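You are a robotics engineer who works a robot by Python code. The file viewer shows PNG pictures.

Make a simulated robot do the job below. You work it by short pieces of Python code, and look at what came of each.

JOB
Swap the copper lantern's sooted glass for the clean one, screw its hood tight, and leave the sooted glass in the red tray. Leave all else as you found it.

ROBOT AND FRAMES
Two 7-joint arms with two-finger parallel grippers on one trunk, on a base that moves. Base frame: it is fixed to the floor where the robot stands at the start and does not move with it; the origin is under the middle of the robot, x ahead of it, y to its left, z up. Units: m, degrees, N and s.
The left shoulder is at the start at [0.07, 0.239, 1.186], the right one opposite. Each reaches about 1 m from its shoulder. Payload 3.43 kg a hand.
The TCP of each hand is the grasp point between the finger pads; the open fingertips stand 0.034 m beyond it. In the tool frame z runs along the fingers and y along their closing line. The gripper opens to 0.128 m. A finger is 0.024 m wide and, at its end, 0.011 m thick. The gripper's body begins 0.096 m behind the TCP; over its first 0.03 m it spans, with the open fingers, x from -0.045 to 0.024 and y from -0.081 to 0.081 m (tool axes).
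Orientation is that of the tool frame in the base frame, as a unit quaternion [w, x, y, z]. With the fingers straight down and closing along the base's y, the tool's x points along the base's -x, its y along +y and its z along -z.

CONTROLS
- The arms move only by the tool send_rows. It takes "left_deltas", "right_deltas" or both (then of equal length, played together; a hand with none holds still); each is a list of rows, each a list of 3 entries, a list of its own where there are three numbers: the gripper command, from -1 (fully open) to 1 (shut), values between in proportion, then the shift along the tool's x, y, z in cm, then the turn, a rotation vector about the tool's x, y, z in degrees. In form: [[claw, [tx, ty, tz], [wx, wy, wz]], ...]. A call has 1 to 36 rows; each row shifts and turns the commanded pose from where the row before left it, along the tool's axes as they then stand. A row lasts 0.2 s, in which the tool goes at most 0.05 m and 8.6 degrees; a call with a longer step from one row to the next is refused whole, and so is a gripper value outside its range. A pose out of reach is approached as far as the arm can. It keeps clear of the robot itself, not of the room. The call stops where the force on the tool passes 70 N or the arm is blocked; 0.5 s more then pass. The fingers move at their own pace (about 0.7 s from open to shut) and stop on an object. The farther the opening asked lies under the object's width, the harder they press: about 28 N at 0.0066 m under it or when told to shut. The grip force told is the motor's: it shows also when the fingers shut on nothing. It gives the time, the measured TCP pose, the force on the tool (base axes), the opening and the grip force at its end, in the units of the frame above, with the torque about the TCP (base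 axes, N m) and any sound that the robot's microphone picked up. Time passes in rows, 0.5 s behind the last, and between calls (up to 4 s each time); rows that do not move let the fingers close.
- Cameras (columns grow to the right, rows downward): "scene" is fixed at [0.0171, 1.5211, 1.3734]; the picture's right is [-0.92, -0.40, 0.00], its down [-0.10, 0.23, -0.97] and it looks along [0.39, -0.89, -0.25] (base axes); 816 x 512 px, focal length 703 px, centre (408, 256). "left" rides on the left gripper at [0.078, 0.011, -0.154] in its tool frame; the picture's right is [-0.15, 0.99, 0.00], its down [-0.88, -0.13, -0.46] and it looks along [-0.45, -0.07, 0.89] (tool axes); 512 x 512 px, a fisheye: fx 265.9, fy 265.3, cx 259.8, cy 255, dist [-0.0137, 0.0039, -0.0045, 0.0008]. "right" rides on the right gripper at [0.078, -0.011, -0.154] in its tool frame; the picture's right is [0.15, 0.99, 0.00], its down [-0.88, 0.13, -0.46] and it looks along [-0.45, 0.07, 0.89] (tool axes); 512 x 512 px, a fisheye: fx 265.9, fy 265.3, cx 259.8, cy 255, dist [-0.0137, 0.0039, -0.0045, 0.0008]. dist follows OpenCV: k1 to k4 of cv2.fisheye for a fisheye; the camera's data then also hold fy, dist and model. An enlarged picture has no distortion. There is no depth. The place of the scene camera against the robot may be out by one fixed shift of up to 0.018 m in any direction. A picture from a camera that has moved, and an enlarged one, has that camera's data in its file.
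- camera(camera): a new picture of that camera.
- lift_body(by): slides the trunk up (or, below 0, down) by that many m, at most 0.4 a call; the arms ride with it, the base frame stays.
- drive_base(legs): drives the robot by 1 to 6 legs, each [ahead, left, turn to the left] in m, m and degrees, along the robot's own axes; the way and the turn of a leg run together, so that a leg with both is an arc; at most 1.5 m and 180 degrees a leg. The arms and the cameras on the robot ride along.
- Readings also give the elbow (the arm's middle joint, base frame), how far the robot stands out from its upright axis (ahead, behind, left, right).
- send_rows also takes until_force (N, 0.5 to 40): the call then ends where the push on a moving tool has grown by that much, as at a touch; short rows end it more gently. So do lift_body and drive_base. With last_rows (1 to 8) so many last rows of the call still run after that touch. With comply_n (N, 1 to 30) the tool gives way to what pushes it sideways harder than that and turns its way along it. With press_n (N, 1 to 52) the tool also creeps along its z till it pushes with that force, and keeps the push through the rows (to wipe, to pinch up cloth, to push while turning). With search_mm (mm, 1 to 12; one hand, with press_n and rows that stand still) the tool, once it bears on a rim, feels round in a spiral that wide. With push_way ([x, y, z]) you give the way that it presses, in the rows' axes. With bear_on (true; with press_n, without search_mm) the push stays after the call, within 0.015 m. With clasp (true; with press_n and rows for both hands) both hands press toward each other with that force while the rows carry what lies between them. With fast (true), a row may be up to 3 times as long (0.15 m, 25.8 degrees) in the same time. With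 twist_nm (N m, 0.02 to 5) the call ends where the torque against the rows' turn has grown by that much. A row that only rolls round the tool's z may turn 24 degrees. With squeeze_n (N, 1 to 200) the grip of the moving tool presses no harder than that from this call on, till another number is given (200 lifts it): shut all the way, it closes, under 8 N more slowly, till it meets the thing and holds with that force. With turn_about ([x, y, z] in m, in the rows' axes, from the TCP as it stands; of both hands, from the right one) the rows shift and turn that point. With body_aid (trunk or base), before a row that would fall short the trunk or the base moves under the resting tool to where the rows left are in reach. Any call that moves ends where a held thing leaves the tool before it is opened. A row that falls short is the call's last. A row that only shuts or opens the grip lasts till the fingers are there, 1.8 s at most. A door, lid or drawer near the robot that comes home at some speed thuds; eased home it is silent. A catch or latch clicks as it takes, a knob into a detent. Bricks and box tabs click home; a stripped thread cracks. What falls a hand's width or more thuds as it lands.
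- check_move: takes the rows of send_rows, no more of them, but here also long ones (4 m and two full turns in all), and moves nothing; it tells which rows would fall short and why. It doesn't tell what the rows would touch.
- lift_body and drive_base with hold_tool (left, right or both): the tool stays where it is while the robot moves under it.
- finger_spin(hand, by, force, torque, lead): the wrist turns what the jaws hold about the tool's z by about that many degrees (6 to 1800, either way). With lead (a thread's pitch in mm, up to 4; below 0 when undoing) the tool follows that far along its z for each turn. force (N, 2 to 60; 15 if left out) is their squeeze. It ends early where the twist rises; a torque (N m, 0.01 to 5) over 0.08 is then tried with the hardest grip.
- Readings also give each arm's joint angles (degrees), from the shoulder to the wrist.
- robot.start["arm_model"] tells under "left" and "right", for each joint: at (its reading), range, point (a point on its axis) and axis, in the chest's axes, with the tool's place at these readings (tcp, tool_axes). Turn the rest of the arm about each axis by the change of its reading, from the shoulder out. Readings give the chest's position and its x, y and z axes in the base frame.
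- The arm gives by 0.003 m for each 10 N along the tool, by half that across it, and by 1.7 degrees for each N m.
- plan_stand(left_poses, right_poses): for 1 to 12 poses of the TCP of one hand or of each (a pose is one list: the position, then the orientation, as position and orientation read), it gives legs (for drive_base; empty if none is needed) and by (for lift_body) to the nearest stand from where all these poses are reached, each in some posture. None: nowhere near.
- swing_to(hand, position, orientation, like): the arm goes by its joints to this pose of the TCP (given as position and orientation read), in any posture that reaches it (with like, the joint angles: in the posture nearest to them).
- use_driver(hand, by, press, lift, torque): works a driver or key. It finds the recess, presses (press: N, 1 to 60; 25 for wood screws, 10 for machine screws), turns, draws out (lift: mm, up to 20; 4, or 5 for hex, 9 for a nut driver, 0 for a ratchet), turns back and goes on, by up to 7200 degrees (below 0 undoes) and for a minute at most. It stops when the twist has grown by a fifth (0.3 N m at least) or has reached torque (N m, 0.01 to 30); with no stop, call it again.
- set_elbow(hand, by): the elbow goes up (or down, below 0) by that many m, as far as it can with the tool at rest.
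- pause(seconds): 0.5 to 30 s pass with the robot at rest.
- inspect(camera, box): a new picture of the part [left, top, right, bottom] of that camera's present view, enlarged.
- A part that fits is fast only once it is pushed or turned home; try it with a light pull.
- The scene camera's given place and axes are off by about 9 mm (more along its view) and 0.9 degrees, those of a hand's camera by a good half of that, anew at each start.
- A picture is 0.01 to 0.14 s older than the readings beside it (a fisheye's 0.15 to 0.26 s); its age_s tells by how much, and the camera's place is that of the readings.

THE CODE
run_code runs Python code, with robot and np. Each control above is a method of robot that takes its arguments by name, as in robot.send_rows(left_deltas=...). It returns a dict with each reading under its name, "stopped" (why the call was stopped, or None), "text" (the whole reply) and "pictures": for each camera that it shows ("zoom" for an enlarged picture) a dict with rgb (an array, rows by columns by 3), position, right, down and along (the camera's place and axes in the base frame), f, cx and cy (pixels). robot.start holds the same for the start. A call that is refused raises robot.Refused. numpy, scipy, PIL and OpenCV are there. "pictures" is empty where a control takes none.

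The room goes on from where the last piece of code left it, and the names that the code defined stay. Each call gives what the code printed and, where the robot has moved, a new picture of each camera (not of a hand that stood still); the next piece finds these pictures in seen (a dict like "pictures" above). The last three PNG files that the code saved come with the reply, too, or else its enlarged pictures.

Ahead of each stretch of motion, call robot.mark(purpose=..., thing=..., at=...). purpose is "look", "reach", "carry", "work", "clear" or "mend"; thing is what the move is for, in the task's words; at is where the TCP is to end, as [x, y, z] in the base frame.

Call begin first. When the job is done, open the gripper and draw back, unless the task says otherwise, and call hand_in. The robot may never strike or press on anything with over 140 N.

Request:
begin()

```text
The code runs in /workdir/runs/start0.
time_s: 0.0
left_position: [0.4696, 0.2299, 1.0694]
left_orientation: [-0.001, 0.0, 1.0, 0.0]
left_wrist_force: [0.8, 0.0, -0.1]
left_ft_torque: [0.02, 0.01, 0.01]
left_width: 0.1278
left_grip_force: 0.0
left_joint angles: [83.5, 45.8, -59.1, 126.2, -77.8, 113.7, -98.3]
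left_elbow: [0.3913, 0.5246, 1.1678]
right_position: [0.4847, -0.1944, 1.1282]
right_orientation: [-0.001, 0.001, 1.0, 0.0]
right_wrist_force: [0.1, -0.3, 0.7]
right_ft_torque: [0.01, -0.01, 0.01]
right_width: 0.1282
right_grip_force: 0.0
right_joint angles: [92.0, 39.6, -61.1, 119.4, -72.8, 115.1, -96.0]
right_elbow: [0.4207, -0.4919, 1.2117]
trunk travel left (down, up): [-0.666, 0.274]
robot x, y, heading: [-0.0003, -0.0017, -0.1]
stands out: [0.531, 0.299, 0.61, 0.572]
chest position: [0.0043, -0.0001, 1.1855]
chest axes: [[1.0, 0.0, -0.004], [0.0, 1.0, -0.0002], [0.004, 0.0002, 1.0]]
at 0 s; pictures: scene, right, left
```

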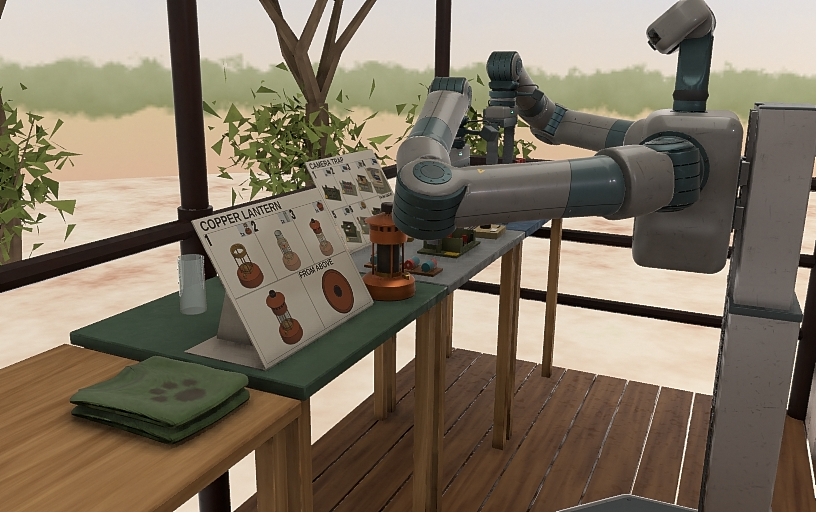

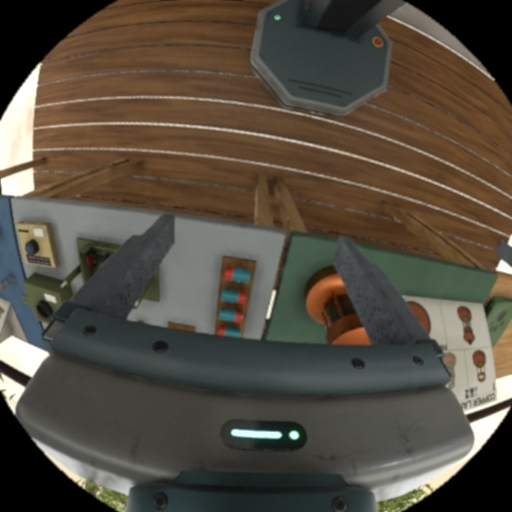

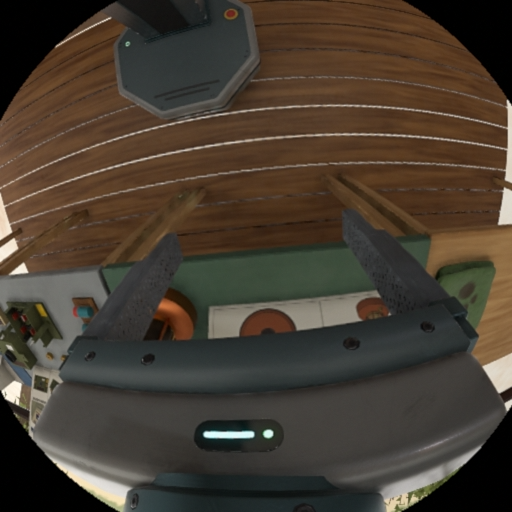

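```python
print(robot.start.keys())
print(robot.start['arm_model'])
for k,v in robot.start['pictures'].items():
    print(k,{a:b for a,b in v.items() if a!='rgb'})
from PIL import Image
def sv(p,name):
    Image.fromarray(p['rgb']).save(name)
r=robot.inspect(camera='scene',box=[180,180,390,380]); sv(r['pictures']['zoom'],'a.png')
print({a:b for a,b in r['pictures']['zoom'].items() if a!='rgb'})
r=robot.inspect(camera='scene',box=[340,190,460,310]); sv(r['pictures']['zoom'],'b.png')
r=robot.inspect(camera='scene',box=[140,230,250,340]); sv(r['pictures']['zoom'],'c.png')
```

```text
dict_keys(['stopped', 'text', 'time_s', 'left_position', 'left_orientation', 'left_wrist_force', 'left_ft_torque', 'left_width', 'left_grip_force', 'left_joint angles', 'left_elbow', 'right_position', 'right_orientation', 'right_wrist_force', 'right_ft_torque', 'right_width', 'right_grip_force', 'right_joint angles', 'right_elbow', 'trunk travel left (down, up)', 'robot x, y, heading', 'stands out', 'chest position', 'chest axes', 'pictures', 'arm_model'])
{'left': {'at': [83.48, 45.82, -59.1, 126.17, -77.81, 113.7, -98.34], 'range': [[-66.0, 170.0], [-23.0, 147.0], [-147.0, 147.0], [2.0, 144.0], [-164.0, 164.0], [-115.0, 115.0], [-172.0, 172.0]], 'point': [[0.0653, 0.1631, 0.0006], [0.0653, 0.2392, 0.0007], [0.1543, 0.3314, -0.0091], [0.3839, 0.527, -0.0175], [0.429, 0.4367, 0.0323], [0.4589, 0.2294, 0.1245], [0.4593, 0.2294, 0.0695]], 'axis': [[0.0, -1.0, -0.0002], [0.1095, -0.0002, 0.994], [-0.6927, -0.7172, 0.0762], [0.2721, -0.3578, -0.8933], [-0.1304, 0.906, -0.4026], [0.9894, 0.1454, 0.0067], [-0.0067, -0.0003, 1.0]], 'slides': [False, False, False, False, False, False, False], 'tcp': [0.4605, 0.2294, -0.1115], 'tool_axes': [[-1.0, -0.0004, -0.0067], [-0.0004, 1.0, 0.0003], [0.0067, 0.0003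, -1.0]]}, 'right': {'at': [92.01, 39.59, -61.09, 119.38, -72.83, 115.12, -95.98], 'range': [[-66.0, 170.0], [-23.0, 147.0], [-147.0, 147.0], [2.0, 144.0], [-164.0, 164.0], [-115.0, 115.0], [-172.0, 172.0]], 'point': [[0.0653, -0.1635, 0.0006], [0.0653, -0.2396, 0.0006], [0.1643, -0.3215, 0.0044], [0.4128, -0.4906, 0.0299], [0.4532, -0.401, 0.0846], [0.4741, -0.1949, 0.182], [0.4745, -0.1949, 0.127]], 'axis': [[0.0, -1.0, -0.0002], [0.039, 0.0002, -0.9992], [0.77, -0.6373, 0.0299], [-0.342, -0.3726, 0.8627], [0.0916, 0.9004, 0.4253], [-0.9945, 0.1044, -0.0069], [0.0069, 0.0, -1.0]], 'slides': [False, False, False, False, False, False, False], 'tcp': [0.4758, -0.1949, -0.054], 'tool_axes': [[-1.0, 0.0002, -0.0069], [0.0002, 1.0, 0.0], [0.0069, 0.0, -1.0]]}}
scene {'position': array([0.0171, 1.5211, 1.3734]), 'right': array([-0.9151, -0.4032,  0.    ]), 'down': array([-0.1003,  0.2277, -0.9686]), 'along': array([ 0.3905, -0.8863, -0.2488]), 'f': 703.4, 'cx': 408.0, 'cy': 256.0, 'age_s': 0.069}
right {'position': array([ 0.4078, -0.2049,  1.2813]), 'right': array([-0.1461,  0.9892, -0.002 ]), 'down': array([0.8807, 0.131 , 0.4551]), 'along': array([ 0.4506,  0.0647, -0.8904]), 'f': 265.9, 'cx': 259.8, 'cy': 255.0, 'fy': 265.3, 'dist': array([-0.0137,  0.0039, -0.0045,  0.0008]), 'model': 'fisheye', 'age_s': 0.214}
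left {'position': array([0.3925, 0.2418, 1.2225]), 'right': array([1.467e-01, 9.892e-01, 1.000e-04]), 'down': array([ 0.8811, -0.1308,  0.4544]), 'along': array([ 0.4495, -0.0666, -0.8909]), 'f': 265.9, 'cx': 259.8, 'cy': 255.0, 'fy': 265.3, 'dist': array([-0.0137,  0.0039, -0.0045,  0.0008]), 'model': 'fisheye', 'age_s': 0.229}
{'position': array([0.0171, 1.5211, 1.3734]), 'right': array([-0.9151, -0.4032,  0.    ]), 'down': array([-0.1003,  0.2277, -0.9686]), 'along': array([ 0.3905, -0.8863, -0.2488]), 'f': 1800.6, 'cx': 722.9, 'cy': 194.6, 'age_s': 0.069}
at 0 s; pictures: a.png, b.png, c.png
```

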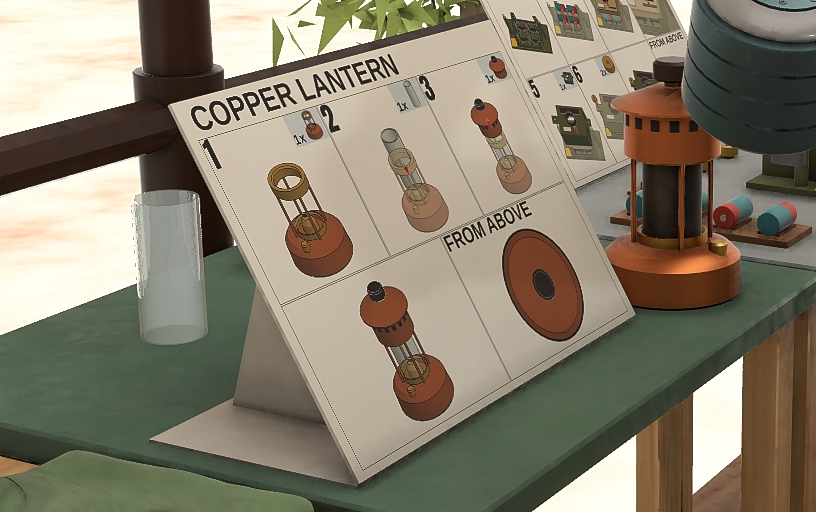

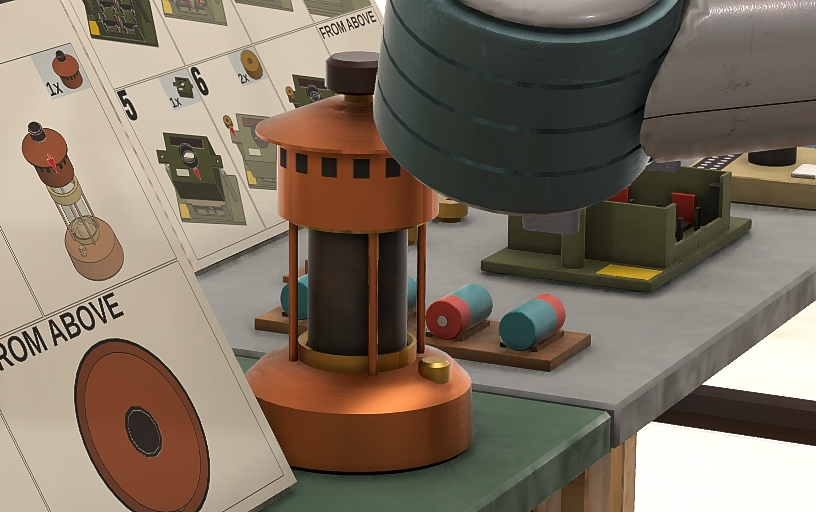

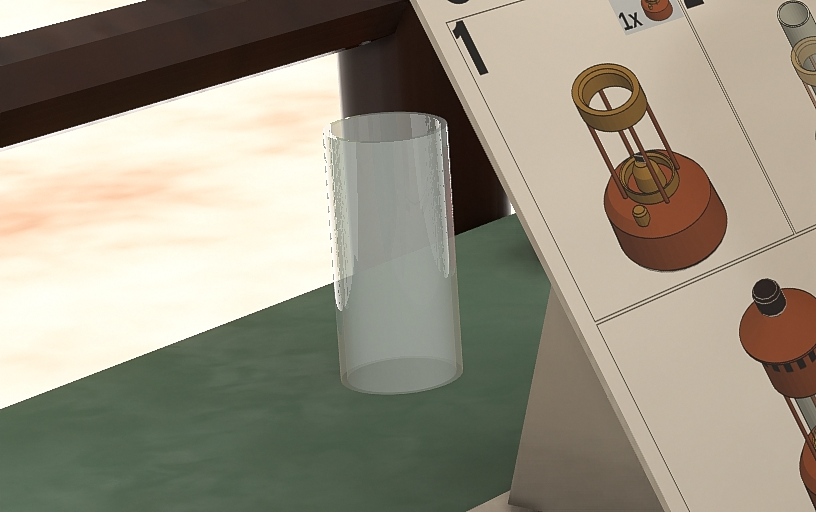

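```python
r=robot.inspect(camera='scene',box=[225,195,345,295]); sv(r['pictures']['zoom'],'a.png')
r=robot.inspect(camera='right',box=[280,230,420,370]); sv(r['pictures']['zoom'],'b.png');zr=r['pictures']['zoom']
r=robot.inspect(camera='left',box=[100,240,240,380]); sv(r['pictures']['zoom'],'c.png');zl=r['pictures']['zoom']
for v in (zr,zl): print({a:b for a,b in v.items() if a!='rgb'})
```

```text
{'position': array([ 0.4078, -0.2049,  1.2813]), 'right': array([-0.1461,  0.9892, -0.002 ]), 'down': array([0.8807, 0.131 , 0.4551]), 'along': array([ 0.4506,  0.0647, -0.8904]), 'f': 757.3, 'cx': -58.1, 'cy': 92.1, 'age_s': 0.214}
{'position': array([0.3925, 0.2418, 1.2225]), 'right': array([1.467e-01, 9.892e-01, 1.000e-04]), 'down': array([ 0.8811, -0.1308,  0.4544]), 'along': array([ 0.4495, -0.0666, -0.8909]), 'f': 744.7, 'cx': 567.3, 'cy': 57.5, 'age_s': 0.229}
at 0 s; pictures: a.png, b.png, c.png
```

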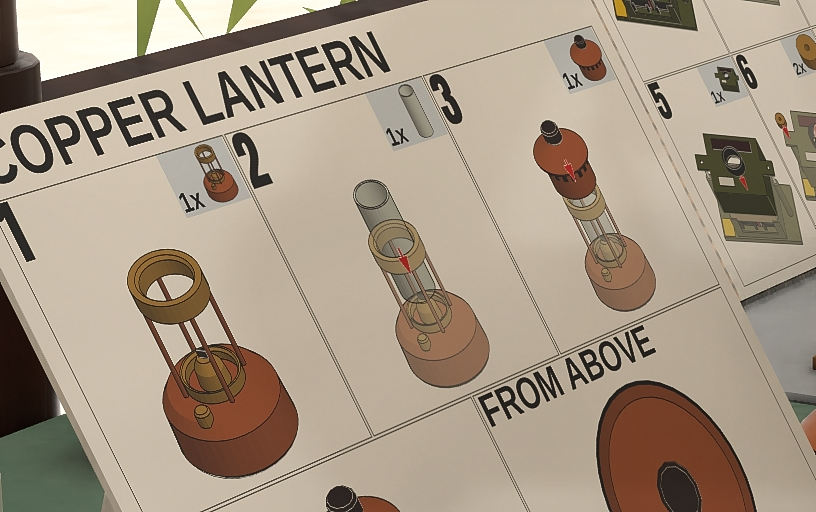

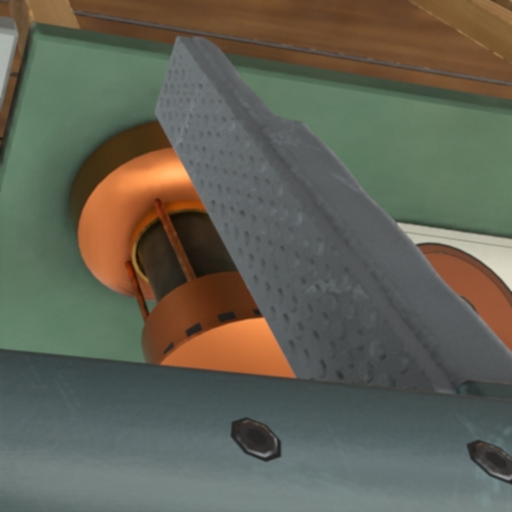

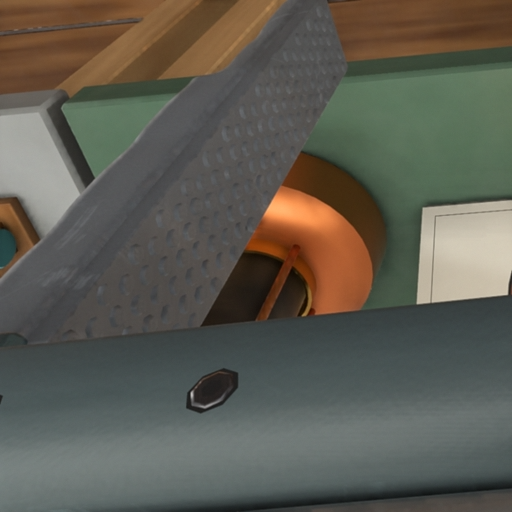

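```python
import cv2
from scipy.spatial.transform import Rotation as Rot
from scipy.optimize import least_squares
np.set_printoptions(precision=4,suppress=True)
def ray(p,u,v):
    if p.get('model')=='fisheye':
        K=np.array([[p['f'],0,p['cx']],[0,p['fy'],p['cy']],[0,0,1.]])
        x=(u-p['cx'])/p['f'];y=(v-p['cy'])/p['fy']
        td=np.hypot(x,y);t=td;k=p['dist']
        for i in range(20):
            t=td/(1+k[0]*t**2+k[1]*t**4+k[2]*t**6+k[3]*t**8)
        d=np.array([np.sin(t)*x/max(td,1e-9),np.sin(t)*y/max(td,1e-9),np.cos(t)])
    else:
        d=np.array([(u-p['cx'])/p['f'],(v-p['cy'])/p['f'],1.])
    w=d[0]*np.array(p['right'])+d[1]*np.array(p['down'])+d[2]*np.array(p['along'])
    return np.array(p['position']),w/np.linalg.norm(w)
def proj(p,X):
    X=np.atleast_2d(X)-np.array(p['position'])
    c=np.stack([X@np.array(p['right']),X@np.array(p['down']),X@np.array(p['along'])],1)
    if p.get('model')=='fisheye':
        rr=np.hypot(c[:,0],c[:,1]);t=np.arctan2(rr,c[:,2]);k=p['dist']
        td=t*(1+k[0]*t**2+k[1]*t**4+k[2]*t**6+k[3]*t**8)
        return np.stack([p['cx']+p['f']*td*c[:,0]/rr,p['cy']+p['fy']*td*c[:,1]/rr],1)
    return np.stack([p['cx']+p['f']*c[:,0]/c[:,2],p['cy']+p['f']*c[:,1]/c[:,2]],1)
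def tri(*obs):
    A=np.zeros((3,3));b=np.zeros(3);rs=[ray(*o) for o in obs]
    for o,d in rs:
        M=np.eye(3)-np.outer(d,d);A+=M;b+=M@o
    X=np.linalg.solve(A,b)
    return X,[round(float(np.linalg.norm(np.cross(X-o,d))),4) for o,d in rs]
def onz(p,u,v,z):
    o,d=ray(p,u,v);return o+d*(z-o[2])/d[2]
def zoom(cam,box,name=None):
    p=robot.inspect(camera=cam,box=box)['pictures']['zoom']
    if name: sv(p,name)
    return p
S0=robot.start['pictures']
za=zoom('scene',[180,180,390,380]);zb=zoom('scene',[340,190,460,310]);zc=zoom('scene',[140,230,250,340])
print(tri((zb,610,413),(zr,35,34),(zl,65,106)))
print(tri((S0['scene'],300,390),(S0['left'],429,239),(S0['right'],496,276)))
print('card lower right',tri((za,634,316),(zl,422,206)))
print('card lower left',tri((za,358,484),(S0['right'],484,305)))
```

```text
(array([ 0.5982, -0.1097,  0.8302]), [0.0301, 0.0143, 0.0187])
(array([0.6269, 0.5476, 0.8171]), [0.0318, 0.0144, 0.0175])
card lower right (array([0.7076, 0.1059, 0.8399]), [0.0246, 0.0246])
card lower left (array([0.7216, 0.5323, 0.8401]), [0.0202, 0.0202])
at 0 s; pictures: 008_zoom.png, 009_zoom.png, 010_zoom.png
```

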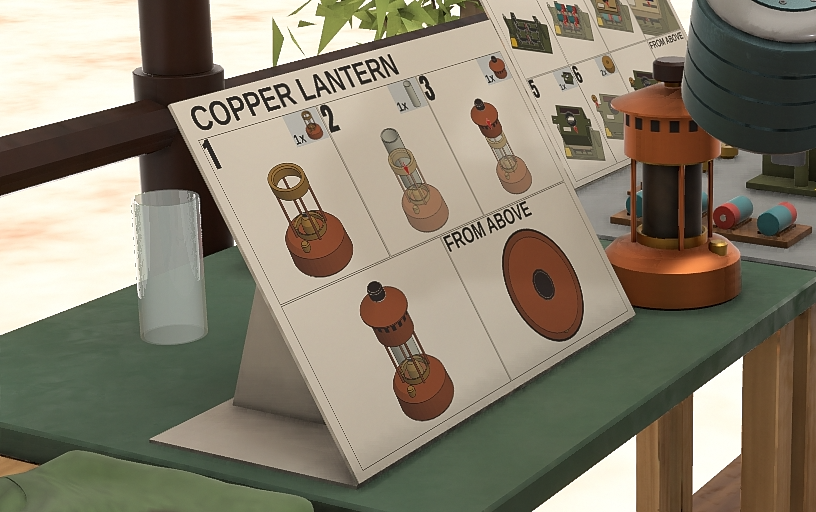

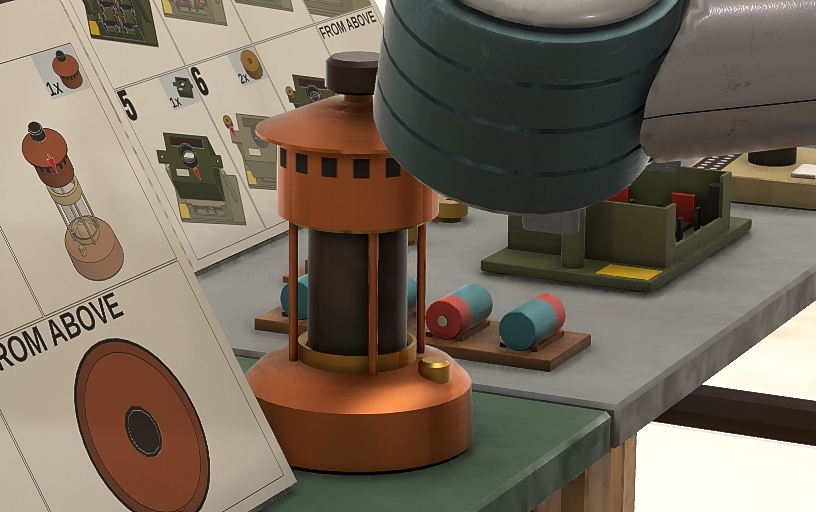

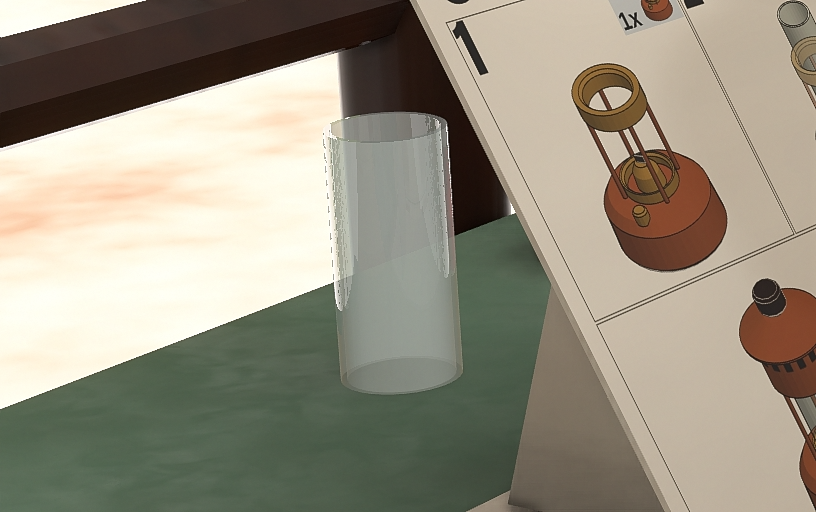

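```python
print(tri((zr,35,34),(zl,65,106)))
print(tri((S0['left'],429,239),(S0['right'],496,276)))
z1=zoom('scene',[440,90,540,190],'a.png')
z2=zoom('left',[330,210,470,350],'b.png')
z3=zoom('right',[400,250,512,420],'c.png')
for h in ('left','right'):
    print(proj(z1,robot.start[h+'_position']), proj(z1,S0[h]['position']))
```

```text
(array([ 0.5913, -0.1153,  0.8089]), [0.0026, 0.0026])
(array([0.6175, 0.5512, 0.8015]), [0.0013, 0.0013])
[[262.8654 734.0368]] [[458.9454 350.4587]]
[[526.7084 441.5739]] [[702.8358 125.5587]]
at 0 s; pictures: a.png, b.png, c.png
```

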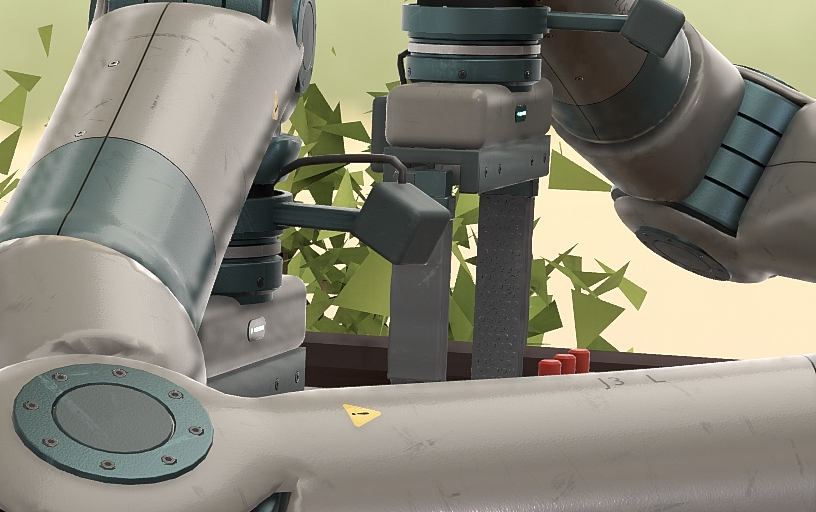

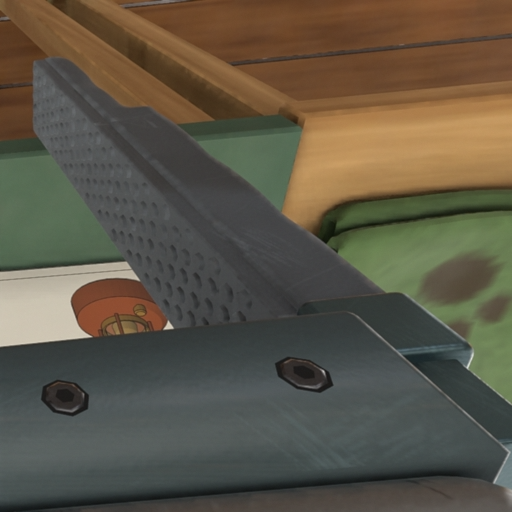

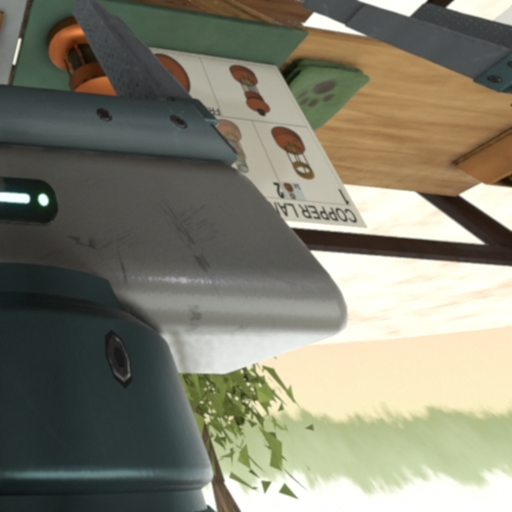

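```python
def adj(p,c):
    # c: rotation (deg, cam axes), shift (m, cam axes)
    q=dict(p);M=np.stack([p['right'],p['down'],p['along']],1)
    M2=M@Rot.from_rotvec(np.radians(c[:3])).as_matrix()
    q['right'],q['down'],q['along']=M2.T;q['position']=np.array(p['position'])+M@c[3:6]
    return q
obs=[('A','scene',zb,610,414),('A','right',zr,35,34),('A','left',zl,65,106),
('B','scene',S0['scene'],301,391),('B','left',z2,302,127),('B','right',z3,306,33),
('C','scene',za,634,316),('C','left',zl,422,206),
('D','scene',za,358,484),('D','right',z3,276,66),
('E','scene',za,169,104),('E','right',z3,366,227)]
names='ABCDE'
def res(x):
    cs={'scene':x[:6],'left':x[6:12],'right':x[12:18]};P=x[18:].reshape(-1,3)
    r=[]
    for n,c,p,u,v in obs:
        o,d=ray(adj(p,cs[c]),u,v);X=P[names.index(n)]-o
        r+=list(np.cross(X/np.linalg.norm(X),d)/0.002)
    for h,(u,v) in (('left',(400,245)),('right',(648,45))):
        o,d=ray(adj(z1,cs['scene']),u,v);X=S0[h]['position']-o
        r+=list(np.cross(X/np.linalg.norm(X),d)/0.005)
    r+=list(x[:3]/.9)+list(x[3:6]/.009)
    for i in (6,12): r+=list(x[i:i+3]/.4)+list(x[i+3:i+6]/.004)
    r+=[(P[0,2]-P[1,2])/.001,(P[2,2]-P[3,2])/.001,(P[2,2]-P[0,2]-.004)/.002]
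    return np.array(r)
x0=np.r_[np.zeros(18),.59,-.11,.8,.6,.55,.8,.7,.1,.8,.7,.5,.8,.85,.5,1.05]
s=least_squares(res,x0);print(s.cost,s.x[:18].reshape(3,6),s.x[18:].reshape(-1,3))
CS={'scene':s.x[:6],'left':s.x[6:12],'right':s.x[12:18]}
zt=s.x[20]
sc=lambda p:adj(p,CS['scene'])
g=onz(sc(zc),402,376,zt);print('glass',g,np.linalg.norm(onz(sc(zc),341,379,zt)-onz(sc(zc),463,373,zt)))
for h in (.1,.11,.12,.13,.14):print(h,proj(sc(zc),g+[0,0,h]))
L=onz(sc(zb),358,440,zt);print('lantern',L,np.linalg.norm(L-onz(sc(zb),472,438,zt)))
for h in np.arange(0,.26,.02):print(h,proj(sc(zb),L+[0,0,h]))
for uv in ((70,333),(185,352),(262,367),(70,345)):print(onz(sc(S0['scene']),*uv,zt))
print(onz(sc(za),486,20,s.x[-1]))
```

```text
8.131664718304016 [[-0.9718  0.7853 -0.6941  0.0065  0.01    0.0012]
 [-0.0825  0.0537 -0.1983  0.0009  0.0009  0.0014]
 [ 0.179  -0.0281  0.3898 -0.0001 -0.0007  0.0001]] [[ 0.5926 -0.1151  0.8071]
 [ 0.6175  0.5538  0.8064]
 [ 0.6996  0.0974  0.8138]
 [ 0.7125  0.5283  0.8147]
 [ 0.8629  0.5214  1.08  ]]
glass [1.0543 0.3108 0.8071] 0.057874789239885885
0.1 [[388.444  181.4475]]
0.11 [[387.0669 161.6227]]
0.12 [[385.6853 141.7315]]
0.13 [[384.299  121.7735]]
0.14 [[382.9081 101.7483]]
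lantern [0.7062 0.0001 0.8071] 0.06721143963315332
0.0 [[358.0206 440.0676]]
0.02 [[358.2878 407.5333]]
0.04 [[358.5566 374.8015]]
0.06 [[358.827  341.8706]]
0.08 [[359.0991 308.7386]]
0.1 [[359.3729 275.4037]]
0.12 [[359.6483 241.8641]]
0.14 [[359.9255 208.1178]]
0.16 [[360.2043 174.163 ]]
0.18 [[360.4849 139.9977]]
0.2 [[360.7673 105.6199]]
0.22 [[361.0513  71.0277]]
0.24 [[361.3372  36.2191]]
[1.1953 0.5298 0.8071]
[0.9132 0.5075 0.8071]
[0.7361 0.5027 0.8071]
[1.143  0.5768 0.8071]
[0.8408 0.117  1.08  ]
at 0 s; pictures: none, as the robot has not moved
```

```python
zoom('left',[0,260,130,450],'a.png')
zoom('right',[0,180,280,400],'b.png')
zoom('scene',[400,190,560,300],'c.png')
```

```text
at 0 s; pictures: a.png, b.png, c.png
```

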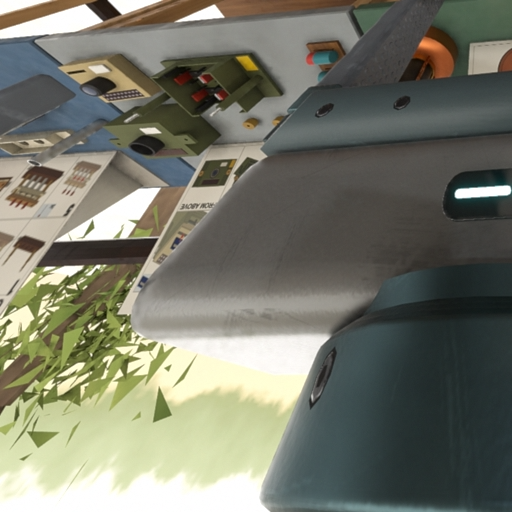

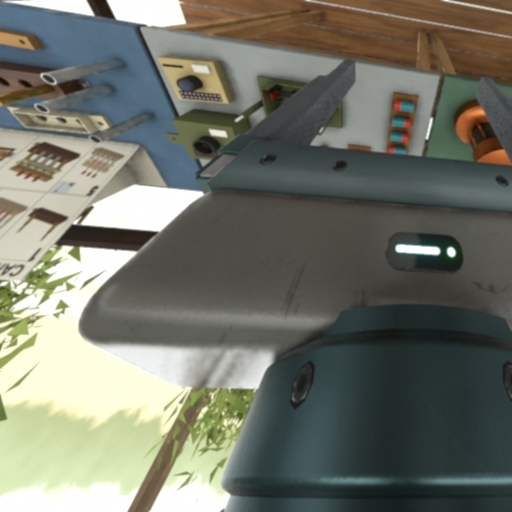

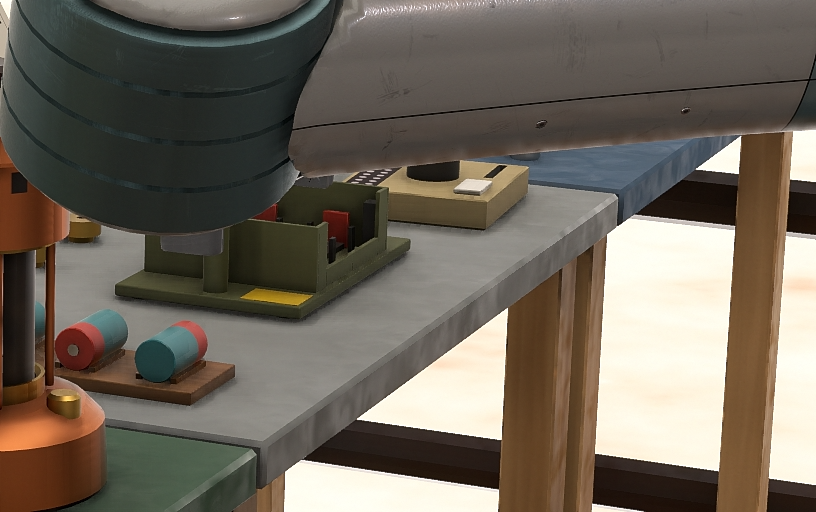

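```python
AM=robot.start['arm_model']
def q2R(q):return Rot.from_quat([q[1],q[2],q[3],q[0]]).as_matrix()
def R2q(R):
    q=Rot.from_matrix(R).as_quat();return [float(q[3]),float(q[0]),float(q[1]),float(q[2])]
def fk(h,q,chest):
    m=AM[h];R=np.eye(3);t=np.zeros(3);pts=[]
    for i in range(7):
        p=np.array(m['point'][i]);a=np.array(m['axis'][i]);a=a/np.linalg.norm(a)
        pts.append(R@p+t)
        Ri=Rot.from_rotvec(a*np.radians(q[i]-m['at'][i])).as_matrix()
        t=t+R@(p-Ri@p);R=R@Ri
    return R@np.array(m['tcp'])+t+chest,R@np.array(m['tool_axes']).T,np.array(pts)+chest
def ik(h,P,R,chest,q0,w=0.002):
    lo,hi=np.array(AM[h]['range']).T
    def f(q):
        p,r,_=fk(h,q,chest)
        return np.r_[(p-P)*100,np.degrees(Rot.from_matrix(r@R.T).as_rotvec())/2,(q-q0)*w]
    s=least_squares(f,np.clip(q0,lo+.01,hi-.01),bounds=(lo,hi))
    return s.x,np.linalg.norm(s.fun[:6])
def Rz(a):return Rot.from_euler('z',a,degrees=True).as_matrix()
def Ry(a):return Rot.from_euler('y',a,degrees=True).as_matrix()
DOWN=np.diag([-1.,1,-1])
def down(yaw):return Rz(yaw)@DOWN
def side(head,pitch,up=True):
    R=np.array([[0,0,1.],[0,-1,0],[1,0,0]]) if up else np.array([[0,0,1.],[0,1,0],[-1,0,0]])
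    return Rz(head)@Ry(pitch)@R
qr=np.array(robot.start['right_joint angles']);ql=np.array(robot.start['left_joint angles'])
for chest in ([0,0,1.1855],[0.1,0,1.3],[.25,0,1.3],[.3,0,1.35]):
    chest=np.array(chest);print('chest',chest)
    for head in (-7.5,37.5,82.5):
        for up in (True,):
            q0=qr.copy();q0[6]=60
            q,e=ik('right',np.array([.706,0,.905]),side(head,20,up),chest,q0);print(' R',head,up,q.round(0),round(e,2),fk('right',q,chest)[2][3])
    for P in ([.706,0,1.02],[.706,0,1.15],[1.054,.311,.95],[1.054,.311,1.25],[1.0,0,.96]):
        q,e=ik('left',np.array(P),down(0),chest,ql);print(' L',P,q.round(0),round(e,2),fk('left',q,chest)[2][3])
print(robot.plan_stand(left_poses=[[.706,0,1.02]+R2q(down(0)),[1.054,.311,.95]+R2q(down(0))],right_poses=[[.706,0,.905]+R2q(side(37,20))])['text'])
```

```text
chest [0.     0.     1.1855]
 R -7.5 True [  88.    7. -121.  102. -164.   93.  123.] 0.0 [ 0.4933 -0.2627  1.1567]
 R 37.5 True [  46.   29.  -62.  106. -164.   42.   40.] 0.0 [ 0.3587 -0.4211  0.93  ]
 R 82.5 True [ 47.  21. -40.  76. -81.  61. -60.] 0.0 [ 0.3808 -0.3714  0.9259]
 L [0.706, 0, 1.02] [  89.    6.  -75.   63.  -98.  103. -124.] 0.0 [0.4947 0.2547 1.1862]
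 L [0.706, 0, 1.15] [  99.    3.  -72.   54.  -93.  111. -128.] 0.0 [0.4869 0.2294 1.2685]
 L [1.054, 0.311, 0.95] [  89.   10.  -95.   15.  -90.   67. -172.] 17.53 [0.4929 0.2813 1.1795]
 L [1.054, 0.311, 1.25] [ 107.   10.  -93.   15.  -90.   81. -172.] 20.89 [0.4734 0.2813 1.314 ]
 L [1.0, 0, 0.96] [  90.  -10.  -93.   10.  -89.   71. -160.] 15.31 [0.4816 0.1327 1.1849]
chest [0.1 0.  1.3]
 R -7.5 True [  82.   -3. -137.  105. -164.  102.  143.] 0.0 [ 0.5848 -0.1957  1.2185]
 R 37.5 True [  12.   16.  -35.  111. -164.   40.    5.] 0.0 [ 0.2766 -0.3409  0.8981]
 R 82.5 True [ 31.  25. -41.  87. -83.  53. -65.] 0.0 [ 0.3912 -0.4     0.9722]
 L [0.706, 0, 1.02] [  76.   14.  -77.   89. -103.   99. -107.] 0.0 [0.5791 0.3099 1.2087]
 L [0.706, 0, 1.15] [  86.   12.  -71.   88.  -94.  108. -105.] 0.0 [0.5902 0.3016 1.2857]
 L [1.054, 0.311, 0.95] [  82.   11.  -94.   16.  -90.   69. -172.] 10.41 [0.5878 0.2903 1.2413]
 L [1.054, 0.311, 1.25] [ 102.   12.  -92.   17.  -90.   88. -172.] 11.25 [0.5819 0.2936 1.3907]
 L [1.0, 0, 0.96] [  82.  -11.  -88.   10.  -96.   73. -158.] 8.31 [0.5749 0.1219 1.2448]
chest [0.25 0.   1.3 ]
 R -7.5 True [  84.  -20. -147.  120. -144.  115.  169.] 1.3 [ 0.7065 -0.074   1.2362]
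 R 37.5 True [ -14.    6.  -25.  129. -164.   46.  -16.] 0.0 [ 0.2394 -0.2706  0.8788]
 R 82.5 True [ 24.  39. -55. 114. -92.  34. -50.] 0.0 [ 0.4747 -0.4907  0.9905]
 L [0.706, 0, 1.02] [  71.   16.  -76.  117. -103.  106.  -83.] 0.0 [0.7159 0.3277 1.1727]
 L [0.706, 0, 1.15] [ 84.  14. -69. 116. -86. 110. -79.] 0.0 [0.737  0.3163 1.2704]
 L [1.054, 0.311, 0.95] [  78.   20.  -79.   34. -102.   85. -167.] 0.01 [0.721  0.3576 1.223 ]
 L [1.054, 0.311, 1.25] [ 103.   16.  -87.   23.  -91.  104. -172.] 0.19 [0.7245 0.3234 1.4011]
 L [1.0, 0, 0.96] [  78.    0.  -81.   45. -104.   88. -136.] 0.0 [0.7361 0.2104 1.2182]
chest [0.3  0.   1.35]
 R -7.5 True [  77.  -21. -147.  116. -144.  115.  168.] 4.18 [ 0.7435 -0.0698  1.2377]
 R 37.5 True [ -23.    8.  -26.  126. -164.   34.  -20.] 0.0 [ 0.2298 -0.2852  0.9454]
 R 82.5 True [ 18.  41. -60. 113. -92.  28. -56.] 0.0 [ 0.4903 -0.4981  1.0309]
 L [0.706, 0, 1.02] [  64.   16.  -79.  124. -109.  106.  -77.] 0.0 [0.7481 0.3259 1.1758]
 L [0.706, 0, 1.15] [ 78.  14. -72. 125. -90. 109. -70.] 0.0 [0.7826 0.3111 1.2776]
 L [1.054, 0.311, 0.95] [  72.   29.  -78.   54. -105.   83. -156.] 0.0 [0.7376 0.42   1.2352]
 L [1.054, 0.311, 1.25] [  94.   30.  -73.   57.  -98.  108. -154.] 0.0 [0.7512 0.4247 1.3872]
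 L [1.0, 0, 0.96] [  72.    6.  -82.   60. -108.   86. -126.] 0.0 [0.7767 0.2521 1.2272]
legs: [[0.375, 0.15, 0.0]]
by: 0.1
at 0 s; pictures: scene
```

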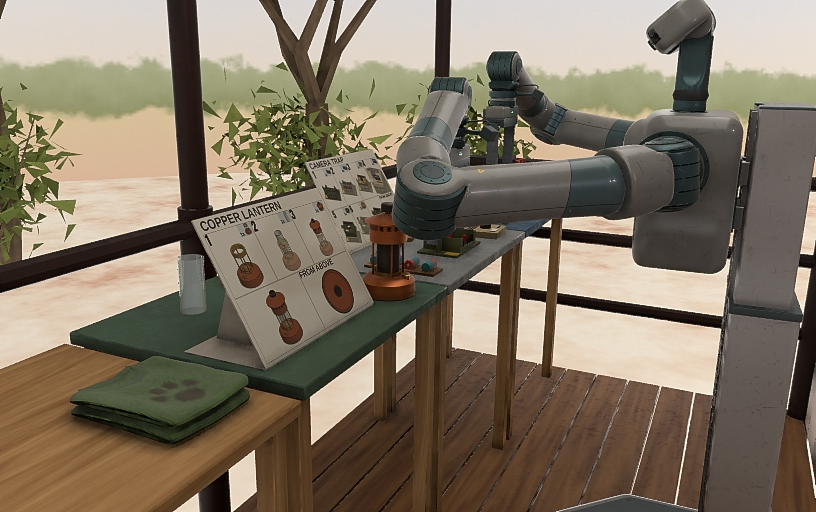

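```python
a=zoom('left',[90,0,290,280],'a.png')
b=zoom('right',[210,0,410,260],'b.png')
print(tri((S0['left'],167,117),(S0['right'],283,107)),tri((S0['left'],228,104),(S0['right'],345,114)),tri((S0['left'],259,61),(S0['right'],388,85)),tri((S0['left'],119,90),(S0['right'],252,60)))
for uv in ((203,190),(333,178)):print(onz(S0['left'],*uv,0))
for uv in ((280,178),(263,176),(400,206)):print(onz(S0['right'],*uv,0))
print(onz(sc(S0['scene']),500,449,0))
```

```text
(array([ 0.2747, -0.1255,  0.1229]), [0.0171, 0.0171]) (array([0.2653, 0.1359, 0.1452]), [0.0006, 0.0006]) (array([0.1067, 0.2782, 0.2162]), [0.0152, 0.0152]) (array([ 0.106 , -0.2788,  0.2106]), [0.0153, 0.0153])
[ 0.6267 -0.0652  0.    ]
[0.6551 0.5528 0.    ]
[ 0.6264 -0.0763  0.    ]
[ 0.6293 -0.1592  0.    ]
[0.643  0.6059 0.    ]
[ 0.5882 -0.7388  0.    ]
at 0 s; pictures: a.png, b.png
```

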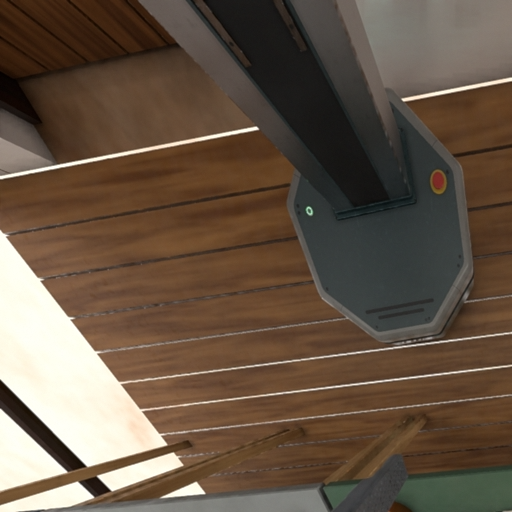

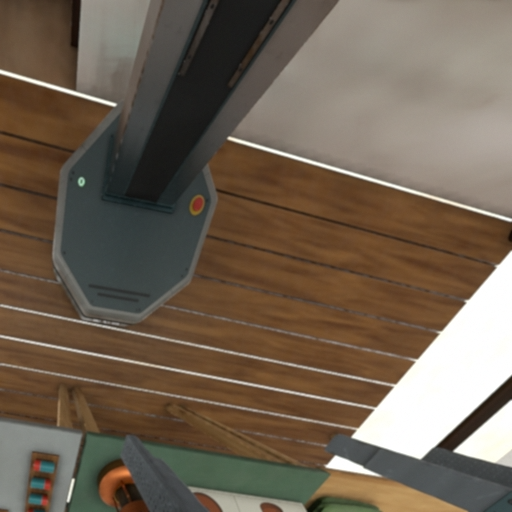

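```python
def show(r,h=None):
    print('stopped:',r['stopped'],'t',r.get('time_s'))
    for k in ('left','right'):
        if h in (None,k) and k+'_position' in r:
            print(k,r[k+'_position'],r[k+'_orientation'],'F',r[k+'_wrist_force'],'T',r[k+'_ft_torque'],'w',r[k+'_width'],'g',r[k+'_grip_force'],'q',r[k+'_joint angles'],'elb',r[k+'_elbow'])
ST=dict(robot.start)
def upd(r):
    ST.update({k:v for k,v in r.items() if k!='pictures'});return r
robot.mark(purpose='reach',thing='copper lantern',at=[0.76,0.23,1.23])
r=upd(robot.lift_body(by=0.16));show(r)
r=upd(robot.drive_base(legs=[[0.285,0,0]]));print(r['text'])
```

```text
stopped: None t 2.5
left [0.4698, 0.2302, 1.2294] [-0.002, 0.0, 1.0, 0.0] F [0.5, -0.3, 0.6] T [0.0, -0.01, 0.01] w 0.1278 g 0.1 q [83.5, 45.8, -59.2, 126.2, -77.7, 113.6, -98.3] elb [0.3888, 0.5274, 1.3258]
right [0.4854, -0.1947, 1.2873] [-0.001, 0.001, 1.0, 0.0] F [0.0, -1.7, -0.3] T [0.0, 0.01, 0.0] w 0.1282 g 0.1 q [92.1, 39.7, -61.3, 119.4, -72.7, 115.0, -96.0] elb [0.4158, -0.4926, 1.3712]
time_s: 4.7
left_position: [0.7612, 0.2274, 1.2293]
left_orientation: [-0.004, 0.001, 1.0, 0.0]
left_wrist_force: [0.1, 0.3, 0.3]
left_ft_torque: [0.03, 0.03, -0.01]
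left_width: 0.1278
left_grip_force: 0.0
left_joint angles: [83.7, 45.9, -59.1, 126.5, -77.4, 113.6, -97.9]
left_elbow: [0.6803, 0.5272, 1.3258]
right_position: [0.7751, -0.1957, 1.2867]
right_orientation: [-0.002, 0.002, 1.0, 0.0]
right_wrist_force: [0.0, 0.7, 0.1]
right_ft_torque: [-0.01, 0.07, 0.02]
right_width: 0.1282
right_grip_force: 0.0
right_joint angles: [92.3, 39.7, -61.2, 119.7, -72.4, 115.0, -95.6]
right_elbow: [0.7052, -0.4933, 1.3746]
trunk travel left (down, up): [-0.826, 0.114]
robot x, y, heading: [0.2924, 0.0009, -0.3]
stands out: [0.535, 0.299, 0.61, 0.573]
chest position: [0.2983, 0.0003, 1.346]
chest axes: [[1.0, -0.003, -0.007], [0.003, 1.0, -0.0002], [0.007, 0.0001, 1.0]]
at 5 s; pictures: scene, right, left
```

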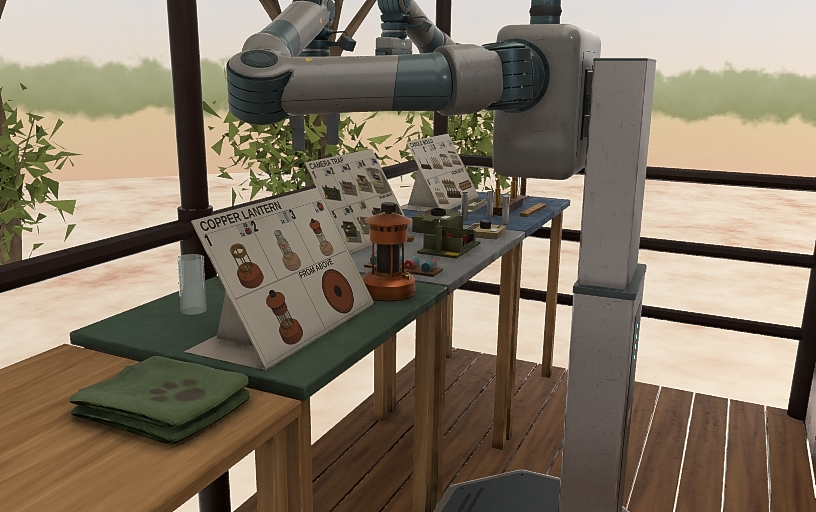

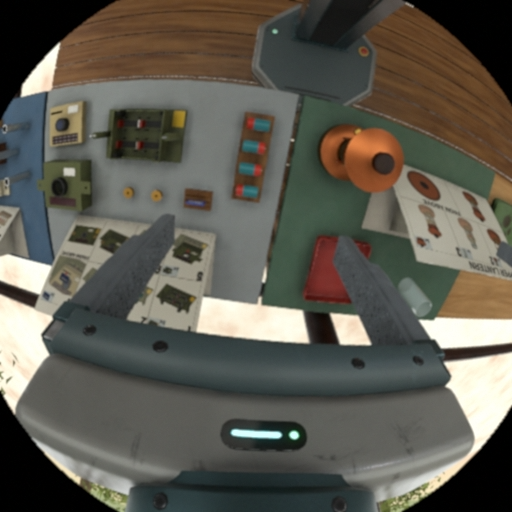

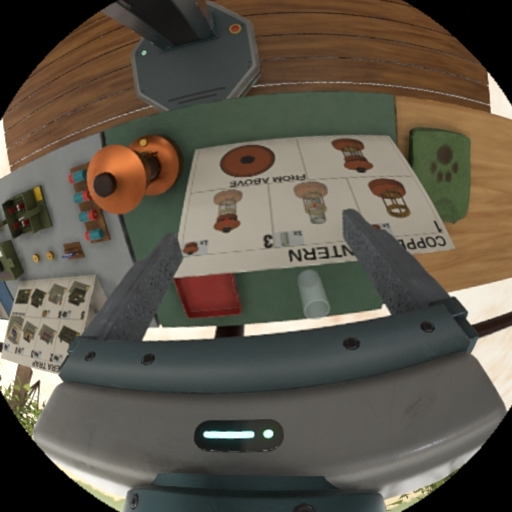

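```python
S1=dict(seen)
L1s=zoom('scene',[330,195,450,305],'a.png')
L1r=zoom('right',[310,110,410,210],'b.png')
L1l=zoom('left',[80,120,190,230],'c.png')
```

```text
at 5 s; pictures: a.png, b.png, c.png
```

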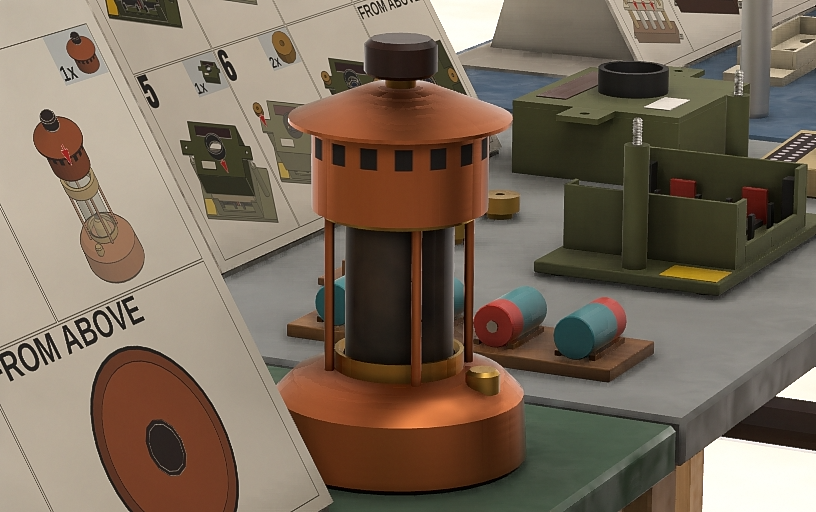

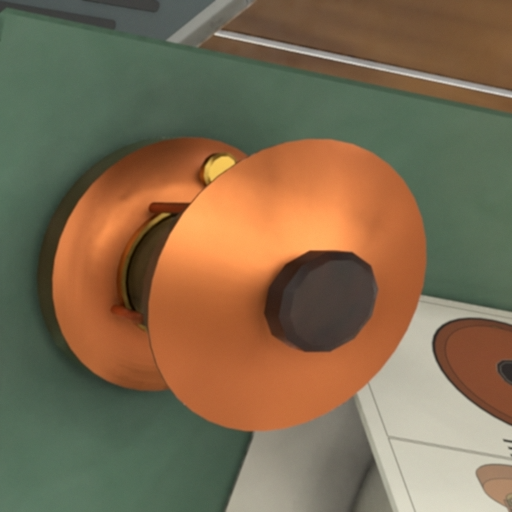

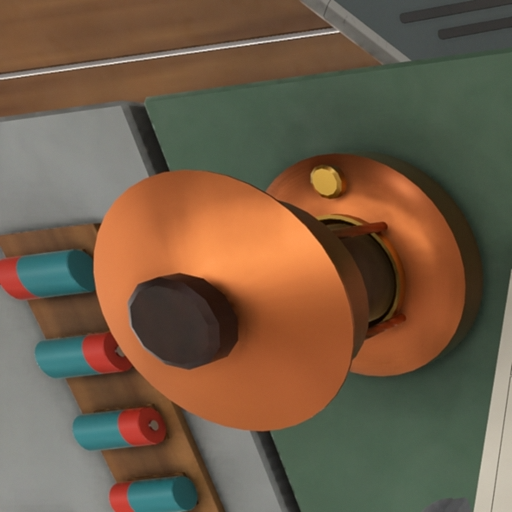

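```python
T1r=zoom('right',[290,180,450,340],'a.png')
T1l=zoom('left',[165,245,255,335],'b.png')
G1l=zoom('left',[275,255,355,335],'c.png')
```

```text
at 5 s; pictures: a.png, b.png, c.png
```

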